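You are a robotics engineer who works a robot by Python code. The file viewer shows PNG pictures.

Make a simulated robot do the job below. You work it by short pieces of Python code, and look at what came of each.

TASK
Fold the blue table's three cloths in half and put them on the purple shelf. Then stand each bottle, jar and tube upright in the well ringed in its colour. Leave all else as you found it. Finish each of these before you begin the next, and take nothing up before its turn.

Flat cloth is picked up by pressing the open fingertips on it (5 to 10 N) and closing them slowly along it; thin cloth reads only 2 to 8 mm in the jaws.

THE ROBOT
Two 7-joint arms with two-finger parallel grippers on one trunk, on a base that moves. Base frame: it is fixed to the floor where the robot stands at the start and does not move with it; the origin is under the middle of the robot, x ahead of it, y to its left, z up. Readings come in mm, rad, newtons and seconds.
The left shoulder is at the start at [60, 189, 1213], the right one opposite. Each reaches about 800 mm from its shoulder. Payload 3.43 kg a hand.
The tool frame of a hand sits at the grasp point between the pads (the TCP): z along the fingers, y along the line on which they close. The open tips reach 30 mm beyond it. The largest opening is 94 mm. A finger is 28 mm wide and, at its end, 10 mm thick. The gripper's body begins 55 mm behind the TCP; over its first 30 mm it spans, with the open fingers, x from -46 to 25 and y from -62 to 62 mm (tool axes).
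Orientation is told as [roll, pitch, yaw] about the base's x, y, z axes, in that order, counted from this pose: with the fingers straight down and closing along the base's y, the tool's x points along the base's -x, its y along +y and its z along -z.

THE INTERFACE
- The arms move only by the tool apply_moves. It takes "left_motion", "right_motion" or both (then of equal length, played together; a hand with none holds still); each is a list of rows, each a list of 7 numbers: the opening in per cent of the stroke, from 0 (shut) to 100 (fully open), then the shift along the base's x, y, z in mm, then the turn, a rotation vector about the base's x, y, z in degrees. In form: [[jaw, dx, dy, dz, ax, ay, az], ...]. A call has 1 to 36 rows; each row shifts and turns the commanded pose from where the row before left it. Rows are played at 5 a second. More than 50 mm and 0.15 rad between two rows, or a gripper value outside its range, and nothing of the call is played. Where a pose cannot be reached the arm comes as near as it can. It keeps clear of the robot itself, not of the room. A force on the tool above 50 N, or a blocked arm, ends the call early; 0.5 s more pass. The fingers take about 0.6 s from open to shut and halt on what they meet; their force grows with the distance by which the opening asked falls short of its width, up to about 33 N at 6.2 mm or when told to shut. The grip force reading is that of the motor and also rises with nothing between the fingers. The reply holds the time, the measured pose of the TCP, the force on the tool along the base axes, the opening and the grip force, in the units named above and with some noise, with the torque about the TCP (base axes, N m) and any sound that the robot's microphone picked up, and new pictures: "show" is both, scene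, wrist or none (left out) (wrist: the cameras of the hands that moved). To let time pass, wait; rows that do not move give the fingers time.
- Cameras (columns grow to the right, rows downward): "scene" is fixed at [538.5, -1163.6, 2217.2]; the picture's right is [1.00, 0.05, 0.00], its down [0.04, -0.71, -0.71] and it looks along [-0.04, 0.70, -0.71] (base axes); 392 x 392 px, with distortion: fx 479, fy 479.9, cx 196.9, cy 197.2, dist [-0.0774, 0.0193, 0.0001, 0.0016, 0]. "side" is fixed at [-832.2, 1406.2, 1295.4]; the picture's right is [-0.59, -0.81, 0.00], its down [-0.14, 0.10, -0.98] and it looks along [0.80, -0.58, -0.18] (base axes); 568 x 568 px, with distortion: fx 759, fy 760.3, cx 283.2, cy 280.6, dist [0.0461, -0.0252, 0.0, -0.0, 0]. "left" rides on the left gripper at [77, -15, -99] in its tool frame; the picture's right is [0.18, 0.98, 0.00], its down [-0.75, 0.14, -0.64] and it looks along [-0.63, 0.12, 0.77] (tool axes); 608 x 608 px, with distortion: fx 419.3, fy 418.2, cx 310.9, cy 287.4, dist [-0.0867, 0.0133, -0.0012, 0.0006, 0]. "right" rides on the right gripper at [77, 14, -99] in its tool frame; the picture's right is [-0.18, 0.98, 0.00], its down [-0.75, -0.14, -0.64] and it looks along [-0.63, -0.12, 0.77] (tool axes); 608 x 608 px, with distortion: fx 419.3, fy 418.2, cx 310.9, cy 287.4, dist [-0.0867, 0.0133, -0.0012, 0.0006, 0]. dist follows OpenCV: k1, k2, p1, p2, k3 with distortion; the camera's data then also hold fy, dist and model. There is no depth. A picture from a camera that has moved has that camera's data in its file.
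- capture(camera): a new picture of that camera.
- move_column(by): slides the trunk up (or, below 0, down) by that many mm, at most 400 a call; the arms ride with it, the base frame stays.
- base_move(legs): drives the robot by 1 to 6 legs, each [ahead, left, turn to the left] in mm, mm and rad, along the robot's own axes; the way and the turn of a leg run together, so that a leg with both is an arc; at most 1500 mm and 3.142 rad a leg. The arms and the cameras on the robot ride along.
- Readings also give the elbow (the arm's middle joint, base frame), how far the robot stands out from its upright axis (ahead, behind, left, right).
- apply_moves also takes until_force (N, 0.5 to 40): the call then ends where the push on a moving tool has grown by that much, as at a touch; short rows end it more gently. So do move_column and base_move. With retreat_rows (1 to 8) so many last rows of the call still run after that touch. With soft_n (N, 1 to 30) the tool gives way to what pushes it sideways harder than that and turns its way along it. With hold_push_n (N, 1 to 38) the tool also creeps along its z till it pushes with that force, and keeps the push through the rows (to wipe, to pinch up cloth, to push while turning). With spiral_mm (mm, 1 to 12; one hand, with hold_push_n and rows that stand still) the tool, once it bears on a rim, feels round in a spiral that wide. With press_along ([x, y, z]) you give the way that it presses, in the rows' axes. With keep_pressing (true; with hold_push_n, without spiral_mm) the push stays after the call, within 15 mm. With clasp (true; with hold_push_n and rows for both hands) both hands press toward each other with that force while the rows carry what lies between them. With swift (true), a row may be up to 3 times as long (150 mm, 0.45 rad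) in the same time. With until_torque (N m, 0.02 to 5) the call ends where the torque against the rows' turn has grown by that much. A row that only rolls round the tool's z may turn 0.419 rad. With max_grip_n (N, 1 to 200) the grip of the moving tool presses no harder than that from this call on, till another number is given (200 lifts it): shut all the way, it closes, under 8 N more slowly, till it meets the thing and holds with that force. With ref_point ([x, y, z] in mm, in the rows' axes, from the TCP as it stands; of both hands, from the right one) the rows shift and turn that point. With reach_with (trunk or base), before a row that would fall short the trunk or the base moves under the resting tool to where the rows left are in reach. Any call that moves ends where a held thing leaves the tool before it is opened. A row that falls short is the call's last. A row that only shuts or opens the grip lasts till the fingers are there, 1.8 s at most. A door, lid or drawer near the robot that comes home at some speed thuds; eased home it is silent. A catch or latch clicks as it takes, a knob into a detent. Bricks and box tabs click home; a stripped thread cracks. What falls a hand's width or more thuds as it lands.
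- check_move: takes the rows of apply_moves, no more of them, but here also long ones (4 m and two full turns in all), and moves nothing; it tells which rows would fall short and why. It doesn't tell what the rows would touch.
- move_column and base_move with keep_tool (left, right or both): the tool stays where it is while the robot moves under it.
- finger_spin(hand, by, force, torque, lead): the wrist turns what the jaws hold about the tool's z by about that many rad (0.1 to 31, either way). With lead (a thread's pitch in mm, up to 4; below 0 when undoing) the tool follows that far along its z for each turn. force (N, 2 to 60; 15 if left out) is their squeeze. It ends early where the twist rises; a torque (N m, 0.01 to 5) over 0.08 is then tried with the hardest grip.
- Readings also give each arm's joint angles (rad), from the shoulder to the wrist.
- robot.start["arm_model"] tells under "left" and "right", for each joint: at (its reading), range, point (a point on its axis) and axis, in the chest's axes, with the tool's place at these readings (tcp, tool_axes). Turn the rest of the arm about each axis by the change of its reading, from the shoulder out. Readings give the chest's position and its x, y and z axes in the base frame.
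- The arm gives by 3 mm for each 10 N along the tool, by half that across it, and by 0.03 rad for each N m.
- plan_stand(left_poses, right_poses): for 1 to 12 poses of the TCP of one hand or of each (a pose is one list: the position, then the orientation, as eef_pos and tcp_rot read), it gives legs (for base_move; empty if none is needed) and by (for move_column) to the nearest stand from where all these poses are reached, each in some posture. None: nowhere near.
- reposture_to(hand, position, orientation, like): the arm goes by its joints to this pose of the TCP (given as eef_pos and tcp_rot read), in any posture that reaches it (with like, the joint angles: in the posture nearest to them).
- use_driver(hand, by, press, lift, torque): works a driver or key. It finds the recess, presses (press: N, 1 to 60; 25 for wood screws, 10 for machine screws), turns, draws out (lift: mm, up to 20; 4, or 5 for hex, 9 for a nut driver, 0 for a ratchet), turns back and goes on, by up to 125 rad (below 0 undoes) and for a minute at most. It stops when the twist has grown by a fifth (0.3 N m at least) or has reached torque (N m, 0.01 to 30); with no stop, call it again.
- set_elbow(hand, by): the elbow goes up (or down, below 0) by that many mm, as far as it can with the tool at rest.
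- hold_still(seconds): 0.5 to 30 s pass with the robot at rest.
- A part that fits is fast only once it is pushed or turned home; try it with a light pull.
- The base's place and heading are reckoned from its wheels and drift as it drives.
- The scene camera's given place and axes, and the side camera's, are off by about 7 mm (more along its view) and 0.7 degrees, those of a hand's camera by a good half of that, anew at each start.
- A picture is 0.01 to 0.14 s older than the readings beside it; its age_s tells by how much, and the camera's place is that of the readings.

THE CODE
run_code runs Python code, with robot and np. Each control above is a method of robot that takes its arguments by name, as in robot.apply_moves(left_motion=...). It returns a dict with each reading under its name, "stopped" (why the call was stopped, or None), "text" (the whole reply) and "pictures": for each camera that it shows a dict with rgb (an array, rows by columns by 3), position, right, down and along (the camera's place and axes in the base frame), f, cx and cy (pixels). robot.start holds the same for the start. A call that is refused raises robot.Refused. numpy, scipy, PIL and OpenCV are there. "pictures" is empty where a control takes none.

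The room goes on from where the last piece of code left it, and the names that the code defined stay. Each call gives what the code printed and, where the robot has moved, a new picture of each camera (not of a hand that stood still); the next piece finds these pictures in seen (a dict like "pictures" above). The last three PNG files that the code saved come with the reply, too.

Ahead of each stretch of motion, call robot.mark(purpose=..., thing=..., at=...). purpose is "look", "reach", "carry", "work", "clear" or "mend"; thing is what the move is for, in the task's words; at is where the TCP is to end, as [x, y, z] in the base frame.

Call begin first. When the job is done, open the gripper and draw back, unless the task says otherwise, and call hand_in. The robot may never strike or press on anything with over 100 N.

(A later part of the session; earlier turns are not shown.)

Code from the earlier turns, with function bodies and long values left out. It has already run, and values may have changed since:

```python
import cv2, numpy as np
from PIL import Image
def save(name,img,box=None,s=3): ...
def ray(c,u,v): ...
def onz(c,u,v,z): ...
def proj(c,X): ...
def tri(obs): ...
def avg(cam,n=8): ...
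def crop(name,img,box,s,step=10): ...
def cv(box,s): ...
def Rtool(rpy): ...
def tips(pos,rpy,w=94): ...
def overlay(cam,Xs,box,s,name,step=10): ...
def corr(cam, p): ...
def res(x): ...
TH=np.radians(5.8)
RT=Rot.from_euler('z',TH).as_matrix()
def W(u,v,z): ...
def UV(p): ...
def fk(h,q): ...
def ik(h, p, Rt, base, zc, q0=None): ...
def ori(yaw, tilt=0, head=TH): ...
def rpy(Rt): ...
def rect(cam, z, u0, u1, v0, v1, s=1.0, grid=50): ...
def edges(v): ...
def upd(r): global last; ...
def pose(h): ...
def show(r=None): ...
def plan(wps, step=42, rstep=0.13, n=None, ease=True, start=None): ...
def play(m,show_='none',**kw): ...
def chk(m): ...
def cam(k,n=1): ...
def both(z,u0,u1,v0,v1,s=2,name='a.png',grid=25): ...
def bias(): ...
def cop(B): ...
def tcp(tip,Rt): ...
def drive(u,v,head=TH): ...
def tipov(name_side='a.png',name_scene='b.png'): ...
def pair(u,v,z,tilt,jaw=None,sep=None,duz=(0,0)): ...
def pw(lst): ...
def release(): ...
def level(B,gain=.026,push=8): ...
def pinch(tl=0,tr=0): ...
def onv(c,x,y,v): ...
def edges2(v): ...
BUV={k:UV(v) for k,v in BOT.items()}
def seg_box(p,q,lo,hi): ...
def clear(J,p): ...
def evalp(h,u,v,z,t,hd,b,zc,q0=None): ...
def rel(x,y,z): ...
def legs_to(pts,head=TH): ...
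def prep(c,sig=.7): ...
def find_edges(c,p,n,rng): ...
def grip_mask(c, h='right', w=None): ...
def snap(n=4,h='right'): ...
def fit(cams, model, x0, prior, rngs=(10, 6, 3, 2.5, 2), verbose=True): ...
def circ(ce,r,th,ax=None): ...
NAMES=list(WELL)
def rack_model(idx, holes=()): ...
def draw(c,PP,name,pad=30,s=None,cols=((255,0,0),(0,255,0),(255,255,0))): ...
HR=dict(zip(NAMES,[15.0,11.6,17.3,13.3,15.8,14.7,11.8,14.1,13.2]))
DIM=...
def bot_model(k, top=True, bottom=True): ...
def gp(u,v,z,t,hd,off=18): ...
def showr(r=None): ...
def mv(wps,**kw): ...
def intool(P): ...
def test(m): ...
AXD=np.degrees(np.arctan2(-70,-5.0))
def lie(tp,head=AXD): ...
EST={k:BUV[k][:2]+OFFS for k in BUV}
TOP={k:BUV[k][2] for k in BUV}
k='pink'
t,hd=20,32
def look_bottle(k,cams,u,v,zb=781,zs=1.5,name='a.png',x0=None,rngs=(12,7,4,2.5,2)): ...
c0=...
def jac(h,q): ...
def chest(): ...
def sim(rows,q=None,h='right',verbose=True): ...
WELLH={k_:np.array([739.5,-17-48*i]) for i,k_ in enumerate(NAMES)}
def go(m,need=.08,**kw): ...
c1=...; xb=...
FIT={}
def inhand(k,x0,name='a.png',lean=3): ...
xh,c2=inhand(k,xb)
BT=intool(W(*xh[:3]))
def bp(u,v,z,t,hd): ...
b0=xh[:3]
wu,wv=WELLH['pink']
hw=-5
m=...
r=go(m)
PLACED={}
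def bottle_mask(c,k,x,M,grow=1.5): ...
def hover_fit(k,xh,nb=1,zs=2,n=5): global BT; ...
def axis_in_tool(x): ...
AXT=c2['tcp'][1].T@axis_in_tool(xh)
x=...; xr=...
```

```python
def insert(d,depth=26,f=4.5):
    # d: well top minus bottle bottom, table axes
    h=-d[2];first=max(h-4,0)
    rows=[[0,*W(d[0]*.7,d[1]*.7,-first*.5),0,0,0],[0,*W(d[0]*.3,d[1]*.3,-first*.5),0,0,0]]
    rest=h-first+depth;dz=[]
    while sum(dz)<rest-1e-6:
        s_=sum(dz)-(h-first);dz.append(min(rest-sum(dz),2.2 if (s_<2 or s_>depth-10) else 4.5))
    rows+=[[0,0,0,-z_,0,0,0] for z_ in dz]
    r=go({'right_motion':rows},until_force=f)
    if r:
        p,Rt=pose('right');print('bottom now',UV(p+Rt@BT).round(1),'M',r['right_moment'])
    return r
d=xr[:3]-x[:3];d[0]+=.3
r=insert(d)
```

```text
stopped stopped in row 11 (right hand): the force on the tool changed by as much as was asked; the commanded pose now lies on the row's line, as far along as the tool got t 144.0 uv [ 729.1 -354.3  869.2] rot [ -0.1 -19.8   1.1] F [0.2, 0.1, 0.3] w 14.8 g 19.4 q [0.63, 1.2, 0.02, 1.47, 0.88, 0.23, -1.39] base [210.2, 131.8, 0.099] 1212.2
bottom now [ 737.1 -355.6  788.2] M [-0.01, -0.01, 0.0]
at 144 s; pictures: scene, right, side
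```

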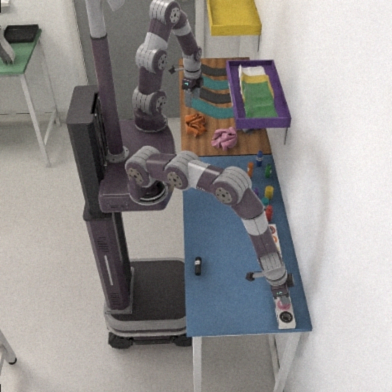

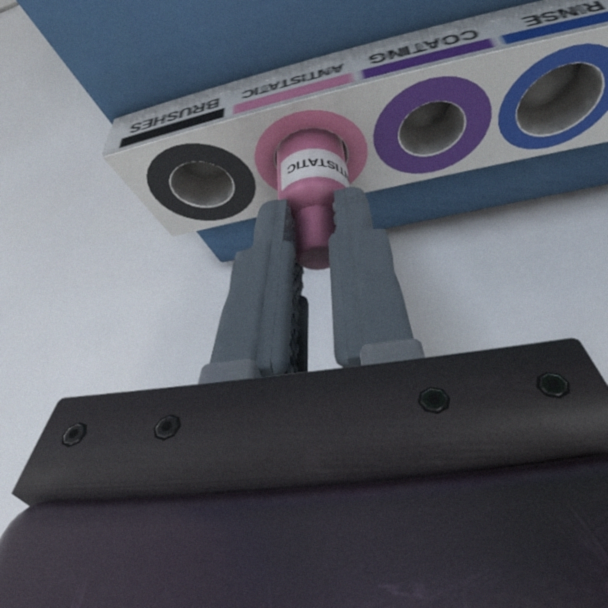

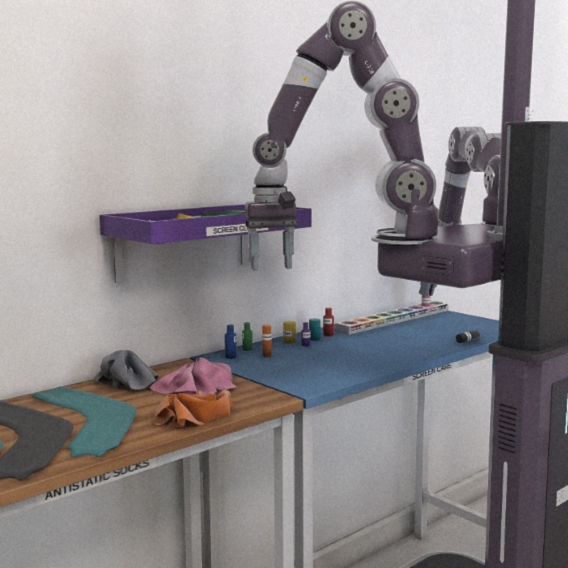

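```python
c4=snap();th=np.linspace(0,6.28,48)
draw(c4,[np.vstack([circ(W(xr[0],xr[1]+dv,788.2),rr,th)[0] for dv,rr in((-48,13),(48,11.6),(96,14.5))]),np.vstack([circ(W(xr[0],xr[1]+dv,806.2),rr,th)[0] for dv,rr in((-48,13),(48,11.6),(96,14.5))])],'a.png',pad=20,s=3)
PLACED['pink']=np.r_[xr[0],xr[1],788,xh[3:6],0,0]
for i,k_ in enumerate(NAMES): WELLH[k_]=np.array([737.8+.1*(7-i),-355.4+48*(7-i)+(0 if i>6 else .4*(7-i))])
def lp(u,v,z,tp=45,head=AXD,off=20):
    Rt=lie(tp,head);return W(u,v,z)-off*Rt[:,2],Rt
p0,R0_=pose('right')
for tp in(45,):
  for mid in([(W(610,-260,935),ori(50,5,TH),45)],[(W(600,-230,940),ori(60,0,TH),45)]):
    m=mv([(p0+[0,0,32],R0_,32)]+mid+[lp(456,-150,845,tp)+(45,)],step=40)
    m['right_motion']=[[32,0,0,0,0,0,0]]+m['right_motion']
    m2=mv([lp(456,-150,794,tp)+(45,)],start={'right':lp(456,-150,845,tp)+(45,)},step=16)
    mm={'right_motion':m['right_motion']+m2['right_motion']};print(test(mm));_=sim(mm['right_motion'])
```

```text
(29, 'every row is in reach')
   0 [0.63, 1.2, 0.02, 1.47, 0.88, 0.23, -1.39]
   4 [0.63, 1.06, 0.0, 1.61, 0.75, 0.28, -1.39]
   8 [0.61, 0.89, 0.07, 1.82, 0.6, 0.27, -1.75]
   12 [0.5, 0.8, 0.07, 2.11, -0.02, 0.1, -1.43]
   16 [0.24, 0.17, 1.15, 1.68, -1.25, 0.31, -0.22]
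   20 [-0.28, 0.24, 1.5, 1.47, -1.29, 0.65, 0.15]
   24 [-0.46, 0.46, 1.51, 1.32, -1.19, 0.72, 0.2]
   28 [-0.46, 0.62, 1.52, 1.17, -1.21, 0.71, 0.22]
   max step 0.70  shelf 261  limit margin 0.14
(30, 'every row is in reach')
   0 [0.63, 1.2, 0.02, 1.47, 0.88, 0.23, -1.39]
   5 [0.63, 1.03, 0.0, 1.64, 0.71, 0.3, -1.43]
   10 [0.55, 0.85, 0.06, 1.89, 0.4, 0.31, -1.72]
   15 [0.36, 0.64, 0.31, 2.08, -0.75, 0.17, -0.77]
   20 [-0.14, 0.29, 1.26, 1.67, -1.41, 0.55, 0.16]
   25 [-0.46, 0.57, 1.34, 1.46, -1.28, 0.69, 0.31]
   29 [-0.46, 0.72, 1.34, 1.32, -1.3, 0.69, 0.34]
   max step 0.44  shelf 250  limit margin 0.26
at 144 s; pictures: scene, side, a.png
```

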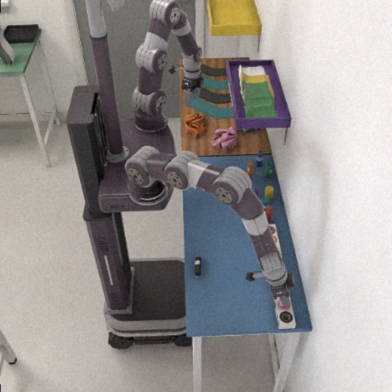

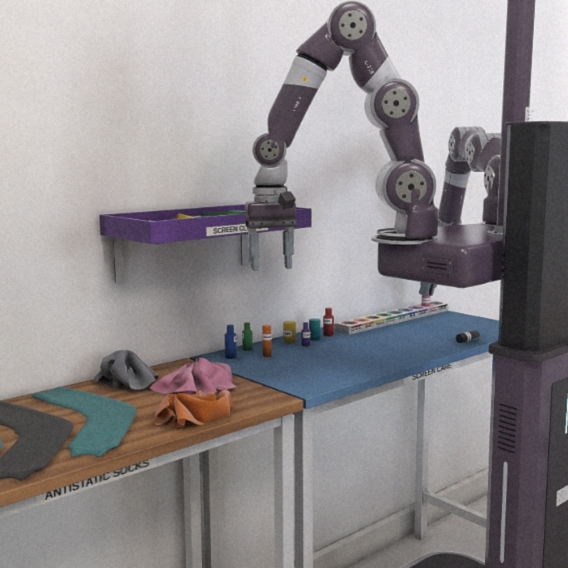

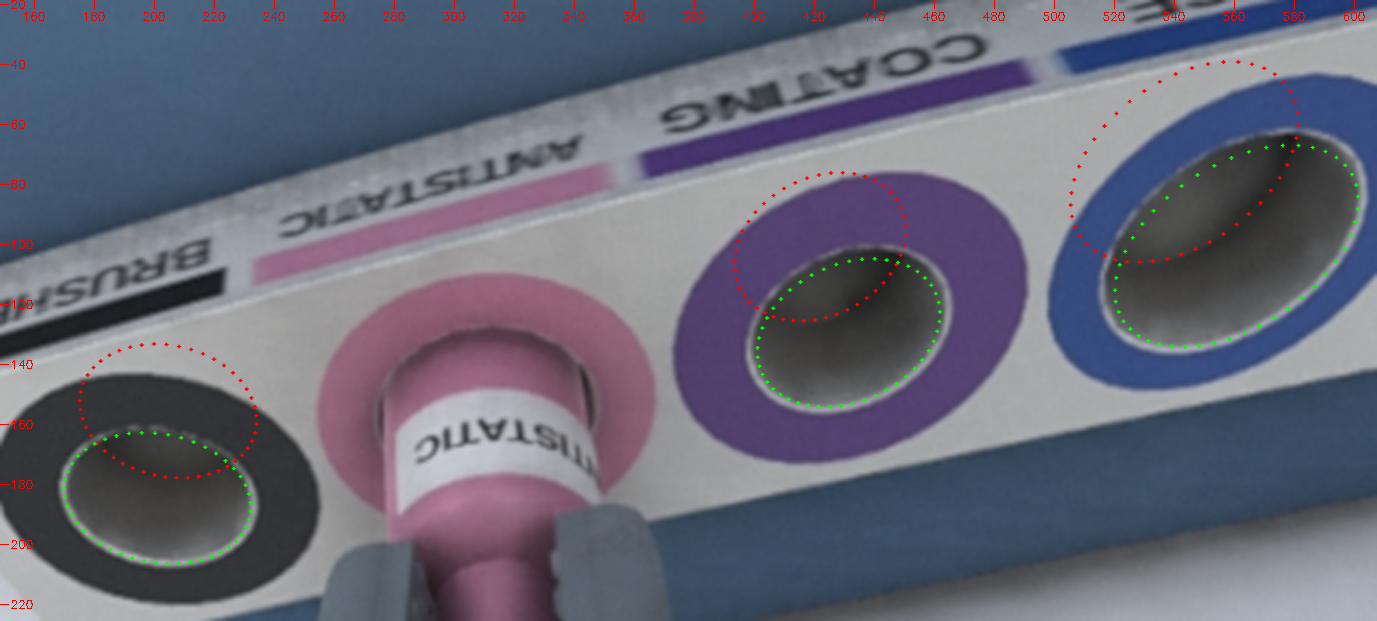

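```python
best=None
for mid in([(W(600,-230,940),ori(60,-8,TH),45)],[(W(590,-230,930),ori(55,-12,TH),45)],[(W(600,-230,940),ori(60,0,TH),45)]):
    m=mv([(p0+[0,0,32],R0_,32)]+mid+[lp(456,-150,845,45)+(45,)],step=40)
    m['right_motion']=[[32,0,0,0,0,0,0]]+m['right_motion']
    m2=mv([lp(456,-150,794,45)+(45,)],start={'right':lp(456,-150,845,45)+(45,)},step=16)
    o=sim(m['right_motion']+m2['right_motion'],verbose=False);sc=(max(x_[1] for x_ in o),min(x_[3] for x_ in o));print(len(m['right_motion']),sc,o[-1][0].round(2))
    if best is None or sc[0]<best[0]: best=(sc[0],m)
m=best[1]
robot.mark(purpose='clear',thing='pink bottle',at=(p0+[0,0,32]).tolist())
r=go({'right_motion':m['right_motion'][:1]})
robot.mark(purpose='mend',thing='black tube',at=lp(456,-150,794)[0].tolist())
r=go({'right_motion':m['right_motion'][1:]})
c0=snap();Image.fromarray(rect(c0,792.5,410,510,-240,-100,7,10)).save('a.png')
```

```text
24 (np.float64(0.3584880406378279), np.float64(0.29499956821263695)) [-0.46  0.93  1.    1.59 -1.46  0.66  0.55]
24 (np.float64(0.3172204482876568), np.float64(0.29860738473534876)) [-0.46  0.99  0.9   1.66 -1.5   0.66  0.6 ]
24 (np.float64(0.4403555351408138), np.float64(0.26454139396519283)) [-0.46  0.72  1.34  1.32 -1.3   0.69  0.34]
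stopped None t 145.1 uv [ 728.  -352.4  868.9] rot [ -0.1 -19.8   1.1] F [0.0, 0.0, 0.1] w 29.8 g 0.1 q [0.62, 1.19, 0.03, 1.48, 0.9, 0.23, -1.4] base [210.2, 131.8, 0.099] 1212.3
stopped None t 150.8 uv [ 456.1 -134.   859.4] rot [ 0.  44.8 91.7] F [-1.6, 1.3, 0.1] w 41.8 g 0.0 q [-0.46, 0.79, 0.92, 1.83, -1.47, 0.66, 0.56] base [210.2, 131.8, 0.099] 1211.7
at 151 s; pictures: scene, right, side, a.png
```

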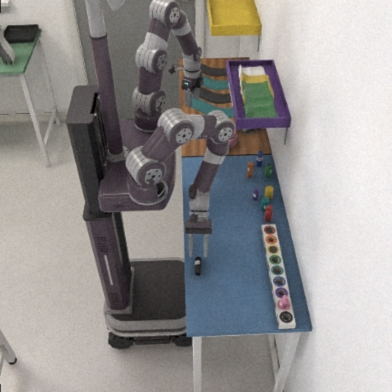

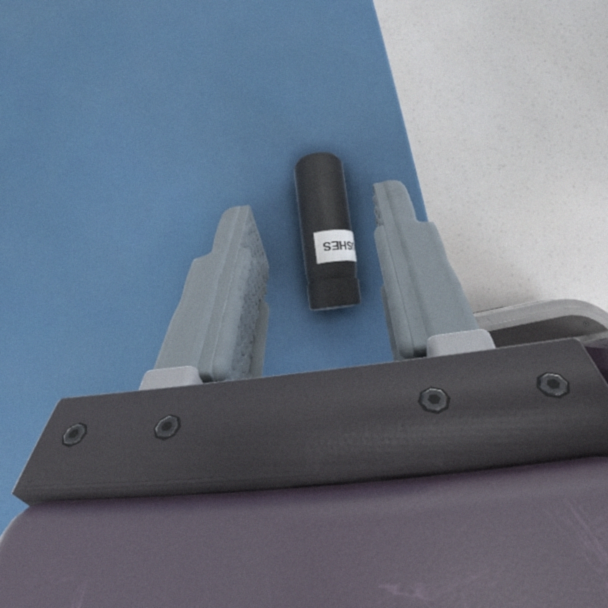

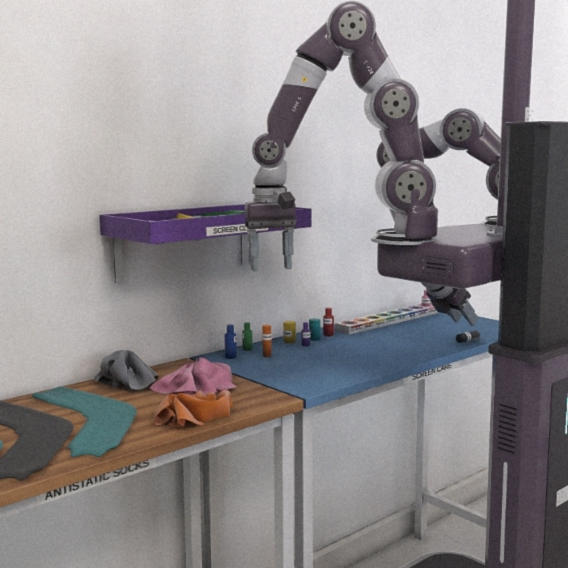

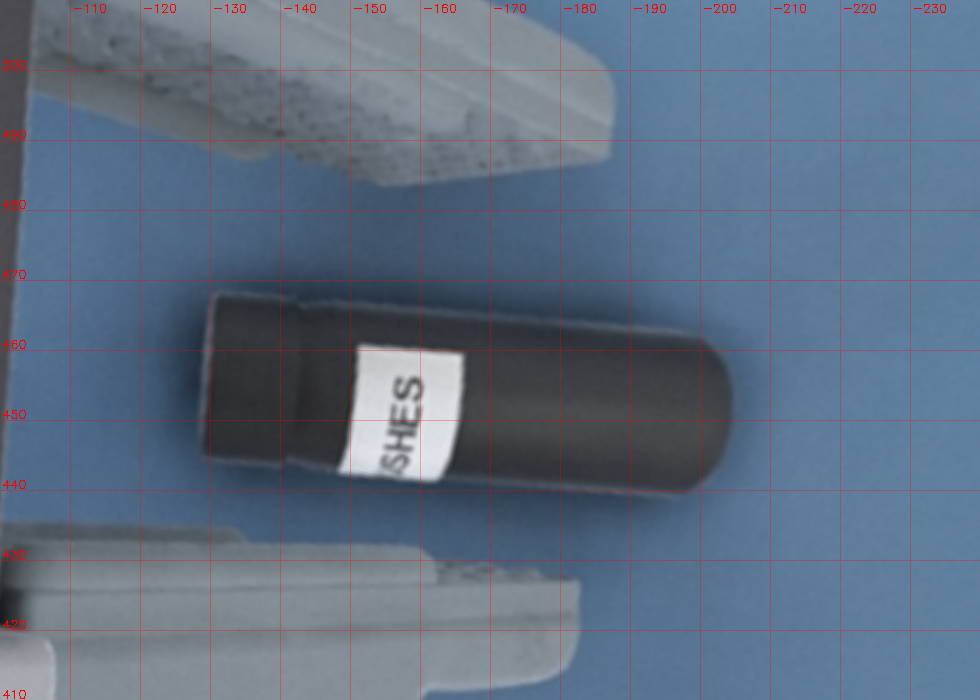

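```python
m=mv([lp(454.7,-151,820)+(45,),lp(454.7,-151,806)+(45,)],step=16)
r=go(m)
r=go({'right_motion':[[45,0,0,-2.7,0,0,0]]*2},until_force=4)
c1=snap();Image.fromarray(rect(c1,792.7,410,510,-240,-100,7,10)).save('a.png')
print(intool(W(456.2,-130,792.7)),intool(W(451.3,-199,792.7)))
```

```text
stopped None t 152.2 uv [ 455.4 -137.4  819.8] rot [ 0.  44.8 91.7] F [-1.8, 1.4, 0.4] w 41.8 g 0.2 q [-0.45, 0.92, 0.95, 1.68, -1.51, 0.66, 0.59] base [210.2, 131.8, 0.099] 1211.7
stopped None t 152.9 uv [ 455.5 -136.6  815.2] rot [ 0.1 44.8 91.7] F [0.0, -0.1, -0.1] w 41.8 g 0.1 q [-0.45, 0.94, 0.94, 1.66, -1.5, 0.66, 0.59] base [210.2, 131.8, 0.099] 1211.6
[-20.58  -0.23  11.27] [28.5  -0.33 60.01]
at 153 s; pictures: scene, right, side, a.png
```

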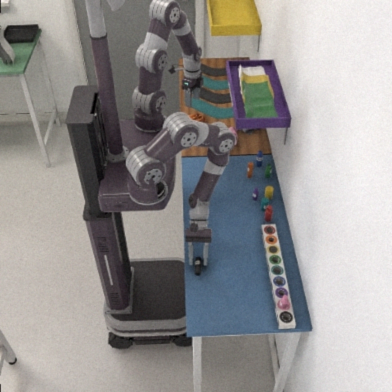

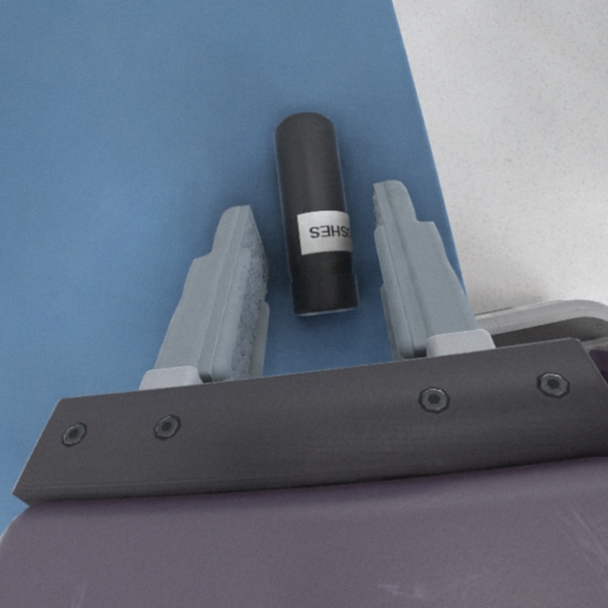

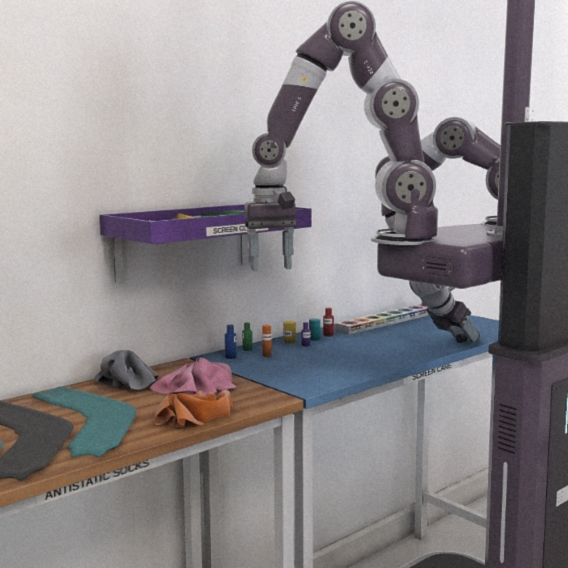

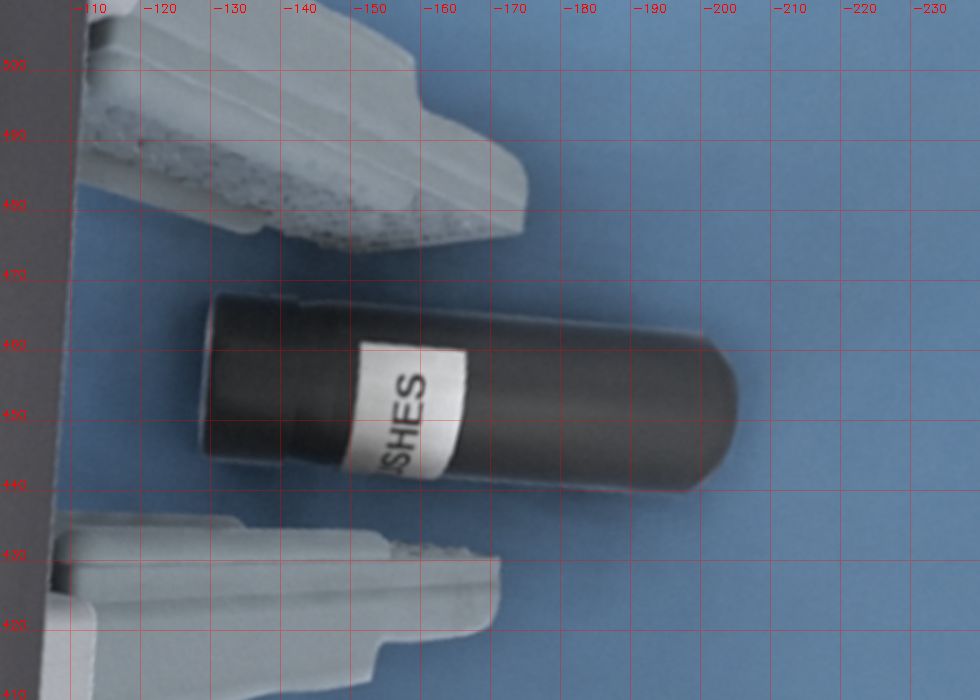

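```python
r=play({'right_motion':[[0,0,0,0,0,0,0]]},max_grip_n=26);showr()
k='black';DIM[k]=[11.6,11.7,70,55]
c2=snap();pn,Rn=pose('right');Rv=ori(0,45,TH);pv=W(700,0,850);Q=Rv@Rn.T
def virt(c):
    d=dict(c);d['position']=Q@(c['position']-pn)+pv
    for a_ in('right','down','along'): d[a_]=Q@c[a_]
    return d
g=UV(Q@(W(451.3,-199.5,792.7)-pn)+pv)
v0,v1,v2=virt(c0),virt(c1),virt(c2)
xb=fit([v0,v1],bot_model(k),[*g,11.6,11.7,70,0,0],[2,2,2,1,1,3,1,1],rngs=(5,3,2,2))
xh=fit([v2],bot_model(k),xb,[1,1,1,0,0,0,1,1],rngs=(4,3,2,2))
draw(v1,[bot_model(k)(xb,v1)[0]],'a.png');draw(v2,[bot_model(k)(xh,v2)[0]],'b.png')
BT=Rv.T@(W(*xh[:3])-pv);AXT=Rv.T@axis_in_tool(xh);print(BT,AXT)
t=45;wu,wv=WELLH[k]
for hw in(20,0):
  for midp,midR in((W(560,-230,930),ori(60,12,TH)),(W(560,-230,930),ori(50,25,TH)),(W(580,-230,930),ori(90,0,TH))):
    m=mv([(pn+[0,0,45],Rn,0),(midp,midR,0),bp(705,-385,850,t,hw+8)+(0,),bp(wu,wv,814,t,hw)+(0,)],step=36)
    o=sim(m['right_motion'],verbose=False);print(hw,test(m),round(max(x_[1] for x_ in o),2),round(min(x_[3] for x_ in o),2),o[-1][0].round(2))
```

```text
stopped None t 154.0 uv [ 455.5 -136.8  814.8] rot [ 0.2 45.  91.8] F [0.6, -0.1, 1.3] w 22.8 g 25.9 q [-0.45, 0.95, 0.94, 1.66, -1.5, 0.66, 0.58] base [210.2, 131.8, 0.099] 1211.7
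fit [721.99, 0.22, 786.68, 11.01, 11.2, 70.35, -0.08, -0.49] n 160 med 0.28 inl 0.84
fit [722.29, 0.93, 786.63, 11.01, 11.2, 70.35, -0.05, -0.46] n 51 med 0.18 inl 0.86
[29.04376188  0.92793635 60.57135875] [-0.70644602 -0.00799943 -0.70772172]
20 (22, 'every row is in reach') 0.16 0.3 [ 0.92  1.09  0.76  0.6  -1.98 -0.83  0.97]
20 (23, 'right hand would fall short: row 11, 12, 13, 14, 15, 16, 17, 18, 19 (row 11: joint 2, 5 at its end (1 is at the shoulder); short by 5.0 mm and 0.052 rad; another posture of the arm reaches the last pose; with reach_with the robot looks for a place from which t') 0.56 -2.23 [ 0.92  1.29  0.19  1.12 -4.98  0.78  3.92]
20 (25, "right hand would fall short: row 9 (row 9: the arm can't take that pose from this posture; short by 8.0 mm and 0.035 rad; another posture of the arm reaches the last pose; with reach_with the robot looks for a place from which the rows are in reach)") 1.08 -0.13 [ 0.92  1.67 -0.56  1.51  1.31  0.78 -2.38]
0 (24, 'every row is in reach') 0.17 0.3 [ 0.86  0.84  1.07  0.65 -1.56 -0.57  0.87]
0 (24, 'right hand would fall short: row 11, 12, 13, 14, 15, 16, 17, 18 (row 11: joint 2, 5 at its end (1 is at the shoulder); short by 5.0 mm and 0.052 rad; another posture of the arm reaches the last pose; with reach_with the robot looks for a place from which the r') 0.77 -0.76 [ 0.86  0.84  1.46  0.04 -1.91 -0.61  1.28]
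0 (28, "right hand would fall short: row 9 (row 9: the arm can't take that pose from this posture; short by 7.0 mm and 0.035 rad; another posture of the arm reaches the last pose; with reach_with the robot looks for a place from which the rows are in reach)") 1.03 0.16 [ 0.86  1.43 -0.3   1.7   1.96  0.62 -2.73]
at 154 s; pictures: scene, right, side, a.png, b.png
```

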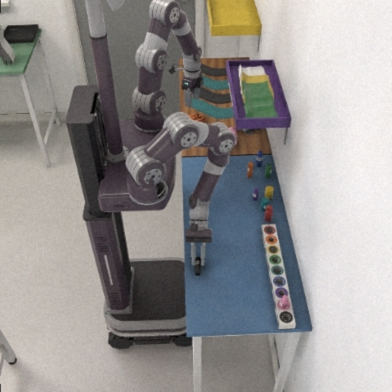

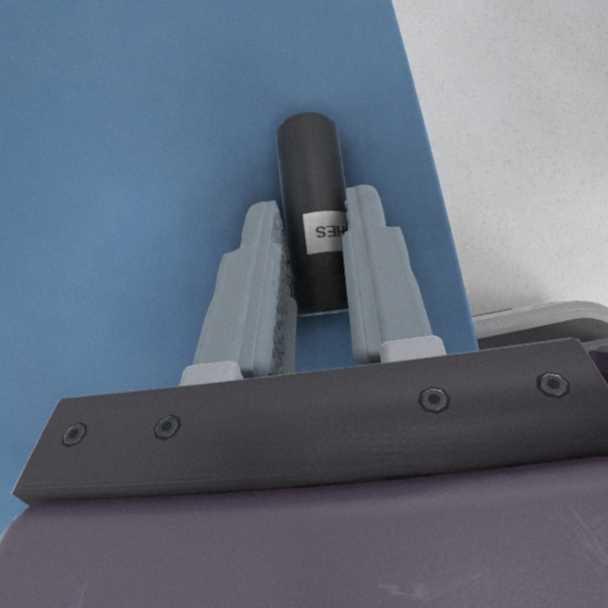

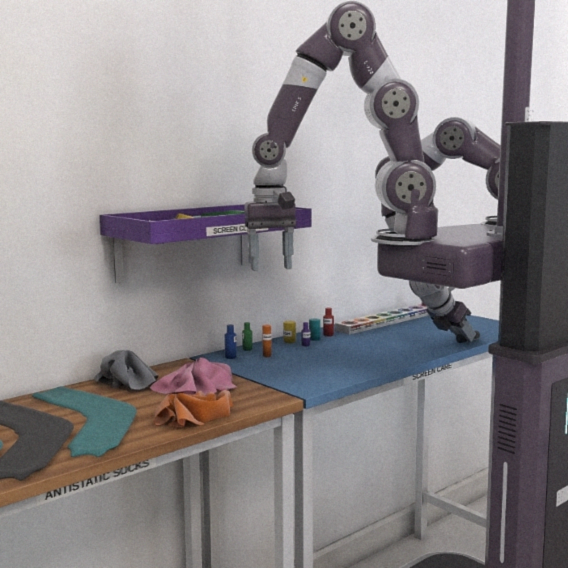

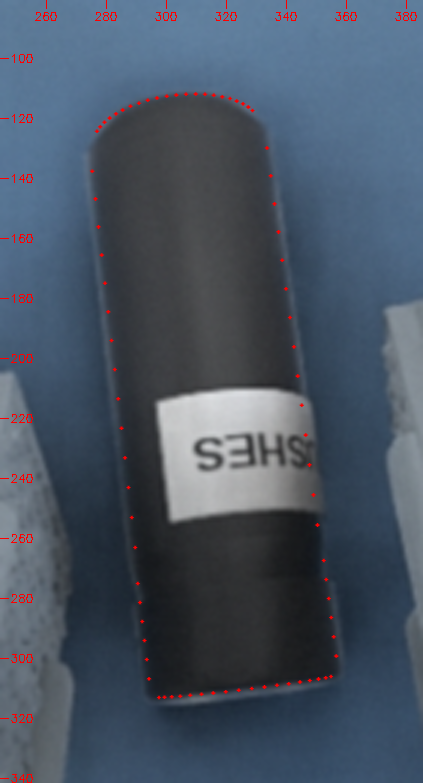

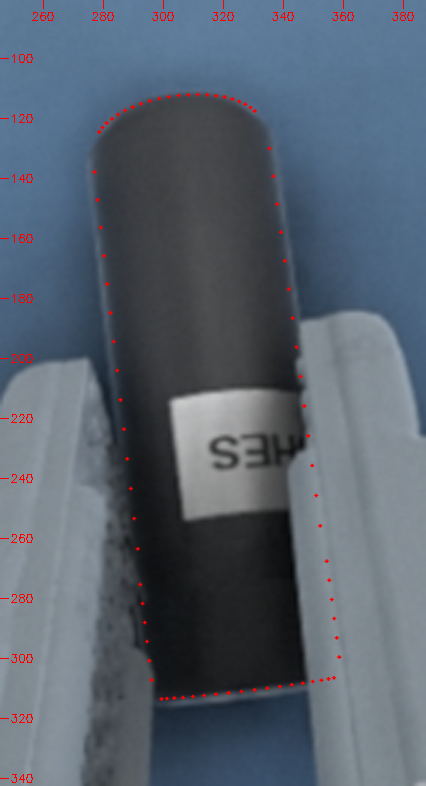

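```python
hw=0
m=mv([(pn+[0,0,45],Rn,0),(W(560,-230,930),ori(60,12,TH),0),bp(705,-385,850,t,hw+8)+(0,),bp(wu,wv,813,t,hw)+(0,)],step=36)
robot.mark(purpose='carry',thing='black tube',at=bp(wu,wv,788,t,hw)[0].tolist())
r=go(m)
if r: x,xr,c3=hover_fit(k,xh,nb=2)
```

```text
stopped None t 159.8 uv [ 716.2 -405.2  876. ] rot [ -0.2 -45.    5.8] F [1.8, -1.4, 0.1] w 22.8 g 26.0 q [0.86, 0.84, 1.1, 0.63, -1.57, -0.56, 0.88] base [210.2, 131.8, 0.099] 1212.2
fit [738.59, -404.83, 814.0, 11.01, 11.2, 70.35, -0.07, -0.31] n 50 med 0.42 inl 0.8
in-hand shift [ 0.04 -0.42  1.35]
fit [738.6, -403.09, 806.07, 0.71, 22.55, 48.0] n 92 med 0.37 inl 0.89
well [ 738.6  -403.09  806.07] bottom [ 738.59 -404.83  814.  ] lean [-0.07 -0.31] to go [ 0.    1.74 -7.92]
at 160 s; pictures: scene, right, side, a.png
```

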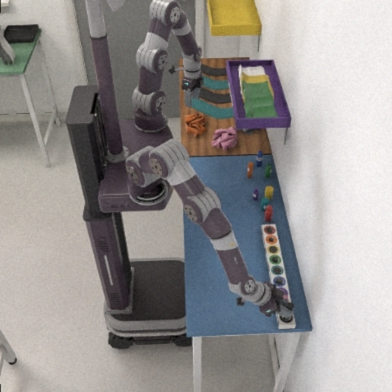

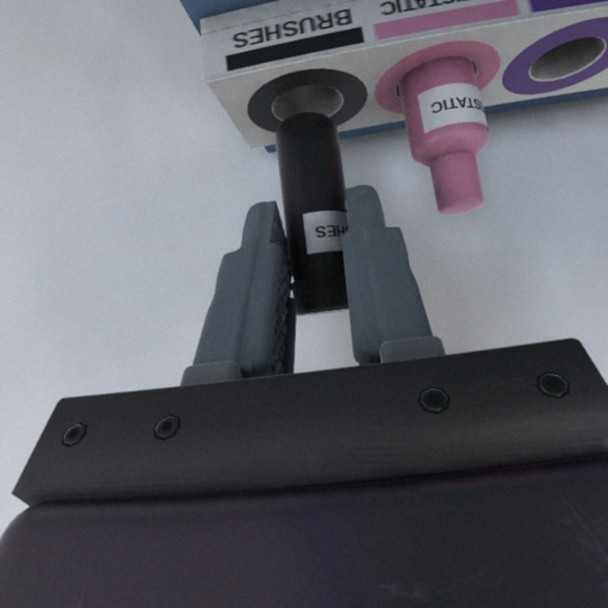

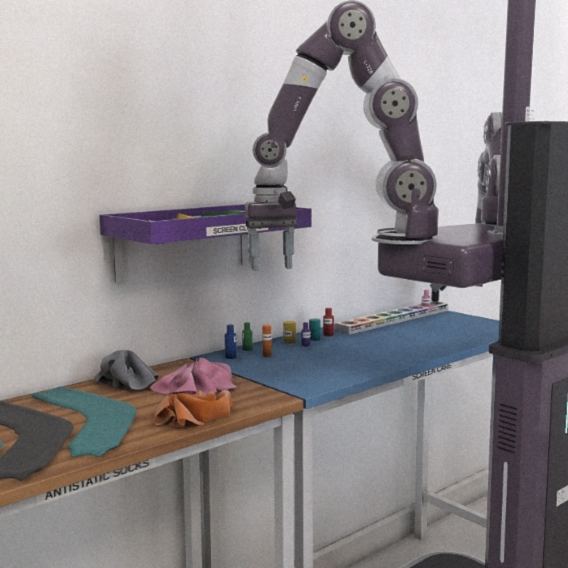

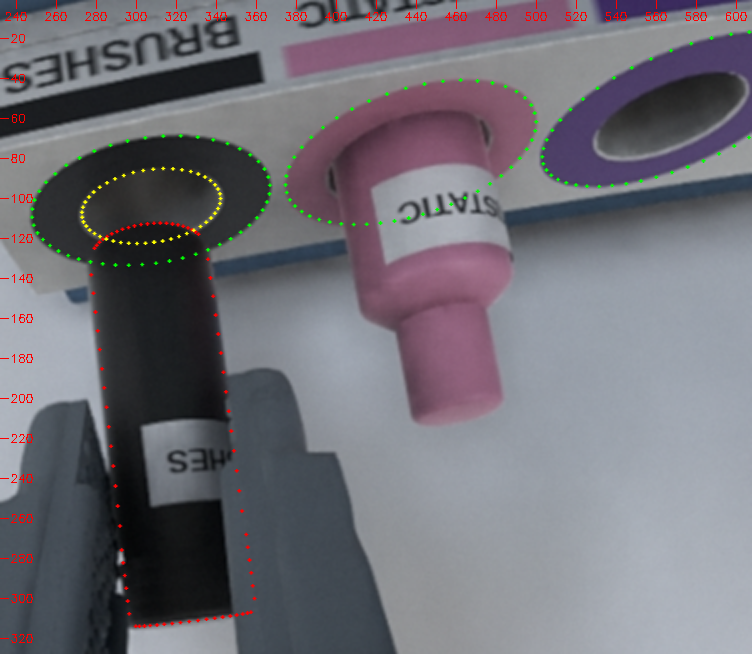

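```python
d=xr[:3]-x[:3];d[1]-=.2
r=insert(d,depth=21)
```

```text
stopped stopped in row 6 (right hand): the force on the tool changed by as much as was asked; the commanded pose now lies on the row's line, as far along as the tool got t 161.6 uv [ 716.  -403.9  869.6] rot [ -0.5 -45.5   6.1] F [0.3, -0.2, 1.2] w 22.8 g 25.8 q [0.86, 0.86, 1.1, 0.61, -1.54, -0.57, 0.85] base [210.2, 131.8, 0.099] 1212.2
bottom now [ 738.9 -403.4  806.4] M [-0.04, -0.06, -0.03]
at 162 s; pictures: scene, right, side
```

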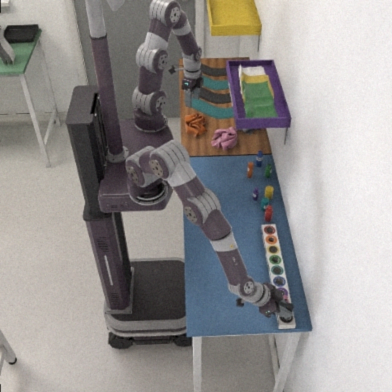

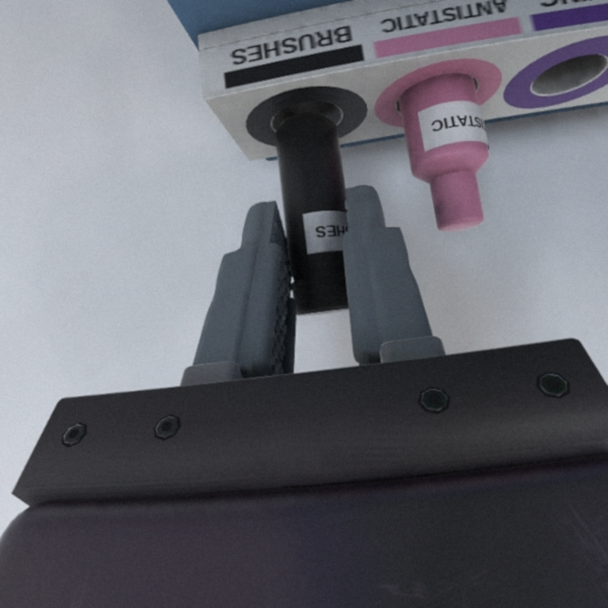

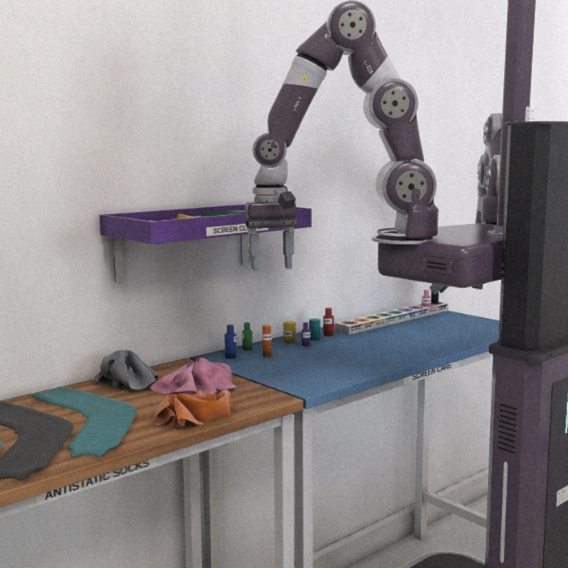

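```python
x,xr,c3=hover_fit(k,xh,nb=2,n=12)
im=np.clip((c3['rgb']/140.)**.6*255,0,255).astype(np.uint8);cc=dict(c3);cc['rgb']=im
crop('b.png',im,(240,75,375,160),9,10)
draw(cc,[circ(W(*x[:3]),11.6,th)[0],circ(W(*xr[:3]),13.2,th)[0]],'c.png',pad=25)
print(UV(c3['position']))
```

```text
fit [738.8, -403.85, 807.71, 11.01, 11.2, 70.35, -0.54, -0.1] n 43 med 0.29 inl 0.74
in-hand shift [-0.09 -0.41  1.29]
fit [738.52, -403.03, 806.1, 0.88, 22.55, 48.0] n 93 med 0.38 inl 0.86
well [ 738.52 -403.03  806.1 ] bottom [ 738.8  -403.85  807.71] lean [-0.54 -0.1 ] to go [-0.27  0.82 -1.61]
[ 589.73659551 -390.3554021   882.34911495]
at 162 s; pictures: a.png, b.png, c.png
```

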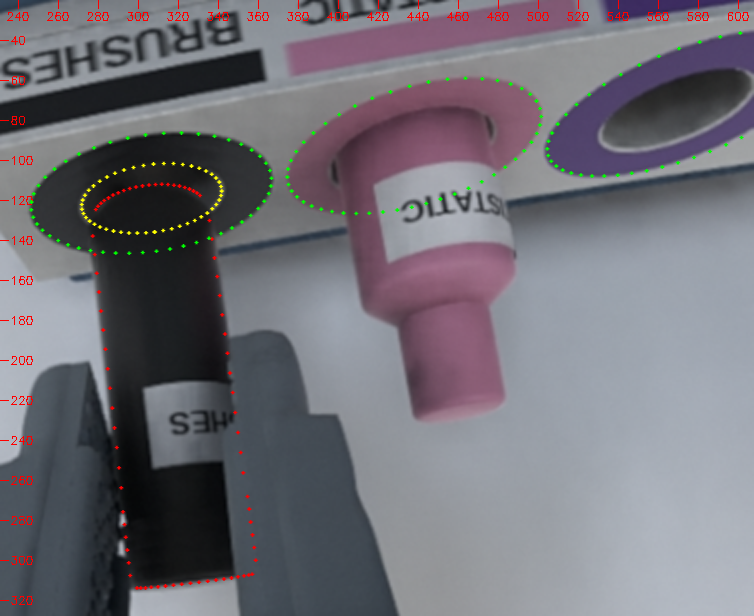

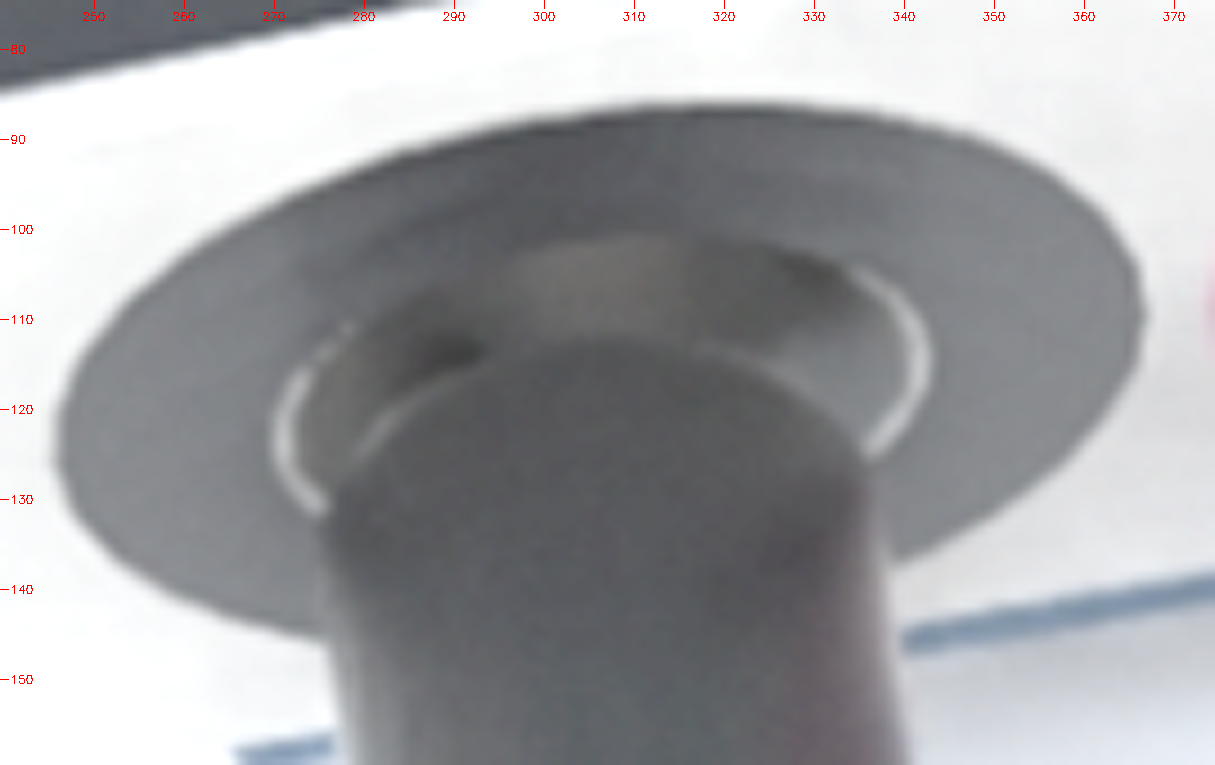

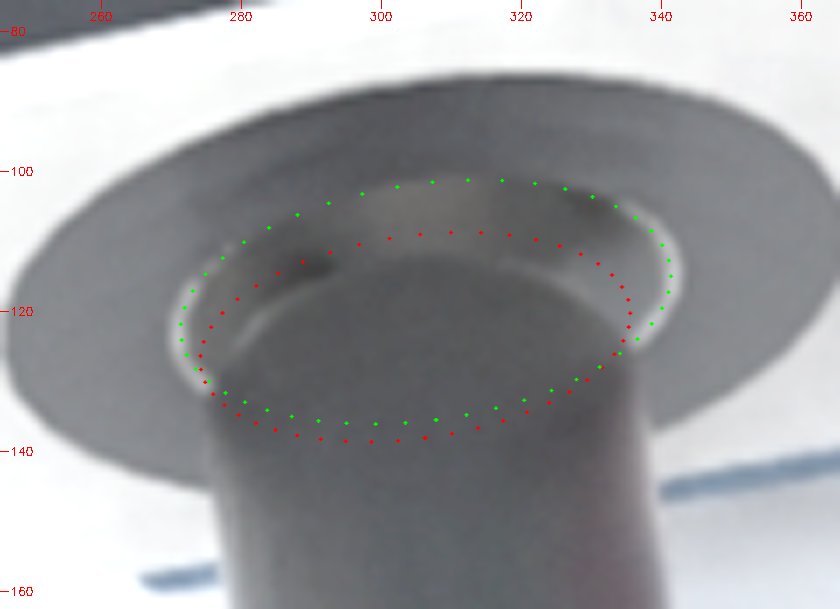

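```python
rows=[[0,*W(-1.5,.3,1.5),0,0,0],[0,*W(-2.5,.3,0),0,0,0]]+[[0,0,0,-z_,0,0,0] for z_ in(1.5,2,2.2,3.5,4,3,2.2,2.2,2.2)]
r=go({'right_motion':rows},until_force=4.5)
p,Rt=pose('right');print('bottom now',UV(p+Rt@BT).round(1))
c3=snap(8);im=np.clip((c3['rgb']/140.)**.6*255,0,255).astype(np.uint8);crop('b.png',im,(220,75,520,260),4,10)
```

```text
stopped stopped in row 11 (right hand): the force on the tool changed by as much as was asked; the commanded pose now lies on the row's line, as far along as the tool got t 164.4 uv [ 711.6 -403.4  852.1] rot [  0.2 -45.    5.6] F [0.1, 0.0, 0.7] w 22.8 g 26.3 q [0.86, 0.92, 1.08, 0.58, -1.53, -0.57, 0.84] base [210.2, 131.8, 0.099] 1212.2
bottom now [ 733.8 -402.4  788.7]
at 164 s; pictures: scene, right, side, b.png
```

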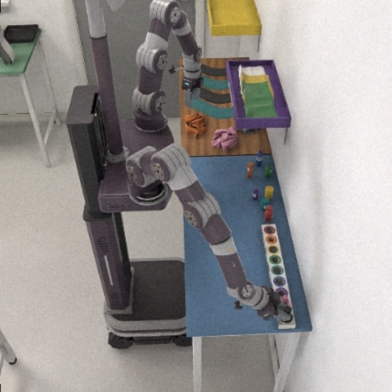

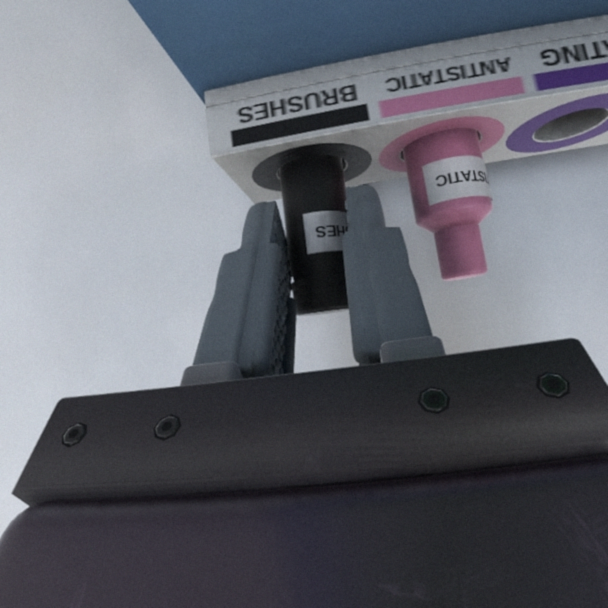

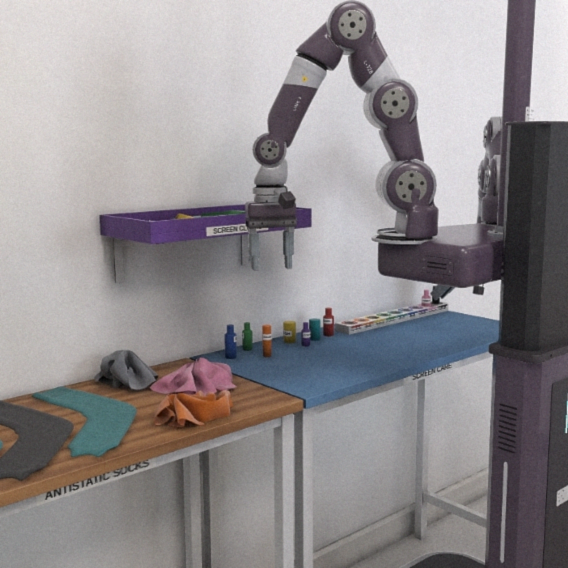

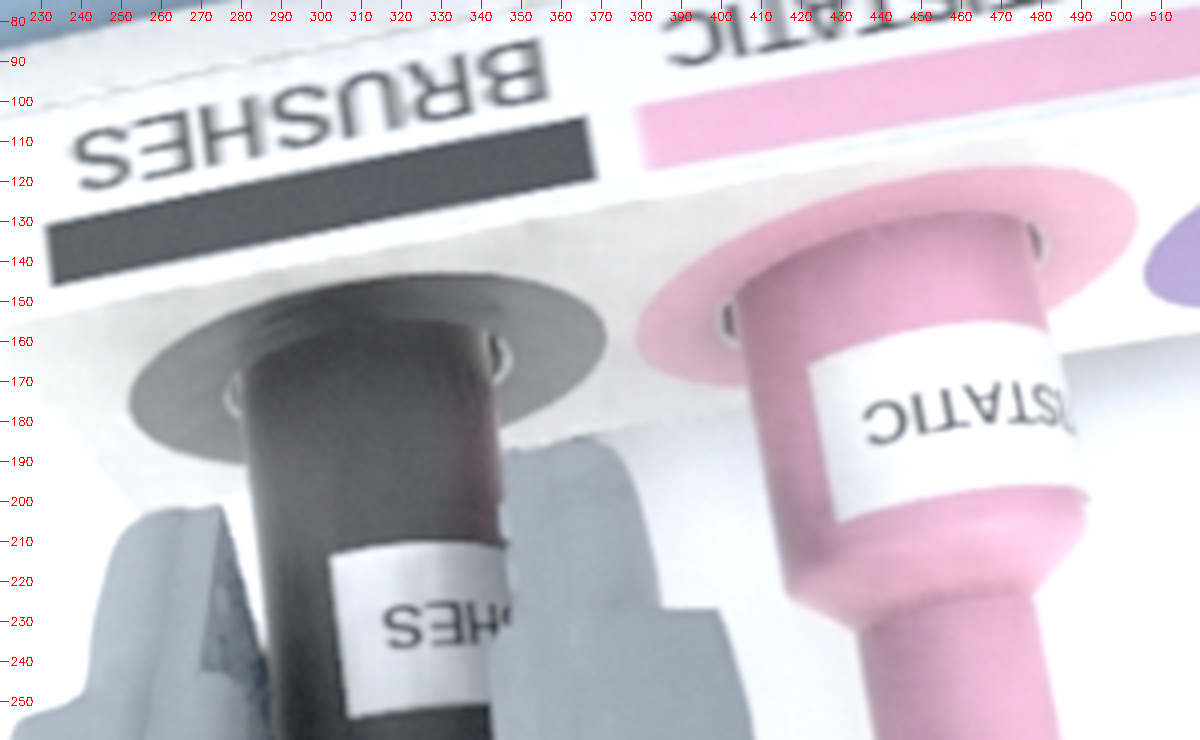

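```python
PLACED['black']=np.r_[738.5,-403,788,12,12,70,0,0]
def score(rows,q=None):
    o=sim(rows,q,verbose=False);qe=o[-1][0];ms=max(x_[1] for x_ in o);mg=min(x_[3] for x_ in o);cl=min(x_[2] for x_ in o)
    return ms*3+abs(qe[4])*.4+abs(qe[2]-.6)*.5+max(0,.3-mg)*10+max(0,72-cl)*.1+.02*len(rows),(round(ms,2),round(mg,2),int(cl),qe.round(2).tolist())
def choose(cands,after=None,n=3):
    res=[]
    for lab,m in cands:
        rows=m['right_motion']+(after['right_motion'] if after else []);s,info=score(rows);res.append((s,lab,info,m))
    res.sort(key=lambda a_:a_[0])
    for s,lab,info,m in res[:n]: print(round(s,2),lab,len(m['right_motion']),info)
    return res[0][3]
EST.update(teal=np.array([741,120.5]),red=FIT['red'][:2].copy(),purple=FIT['purple'][:2].copy(),orange=FIT['orange'][:2].copy(),yellow=BUV['yellow'][:2]+[1,-5],blue=BUV['blue'][:2]+[2,-5],green=BUV['green'][:2]+[2,-5])
k='teal';t,hd=12,22;u,v=EST[k];OFF=21.
p0,R0_=pose('right');back=p0-R0_[:,2]*32+[0,0,10]
pre=gp(u,v,TOP[k]+30,t,hd,OFF)+(50,)
after=mv([gp(u,v,TOP[k]-9,t,hd,OFF)+(50,)],start={'right':pre},step=15)
c_=[]
for t1,h1 in((45,-15),(40,-10),(45,0),(35,-20),(30,-15),(50,-10)):
    for t2,h2 in((25,10),(20,5),(30,12)):
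        c_.append(((t1,h1,t2,h2),mv([(back,R0_,33),gp(690,-230,905,t1,h1,OFF)+(42,),gp(715,0,905,t2,h2,OFF)+(50,),pre],step=42)))
m=choose(c_,after);print(test(m))
```

```text
5.78 (30, -15, 20, 5) 17 (np.float64(0.75), np.float64(0.04), 149, [-0.42, 1.36, -0.27, 1.67, -0.05, 0.17, 0.08])
6.93 (30, -15, 25, 10) 17 (np.float64(0.94), np.float64(-0.02), 149, [-0.42, 1.38, -0.31, 1.69, -0.05, 0.17, 0.08])
7.01 (45, 0, 20, 5) 17 (np.float64(0.29), np.float64(-0.26), 149, [-0.42, 1.04, 0.39, 1.27, -0.04, 0.22, 0.07])
(17, 'every row is in reach')
at 164 s; pictures: scene, side
```

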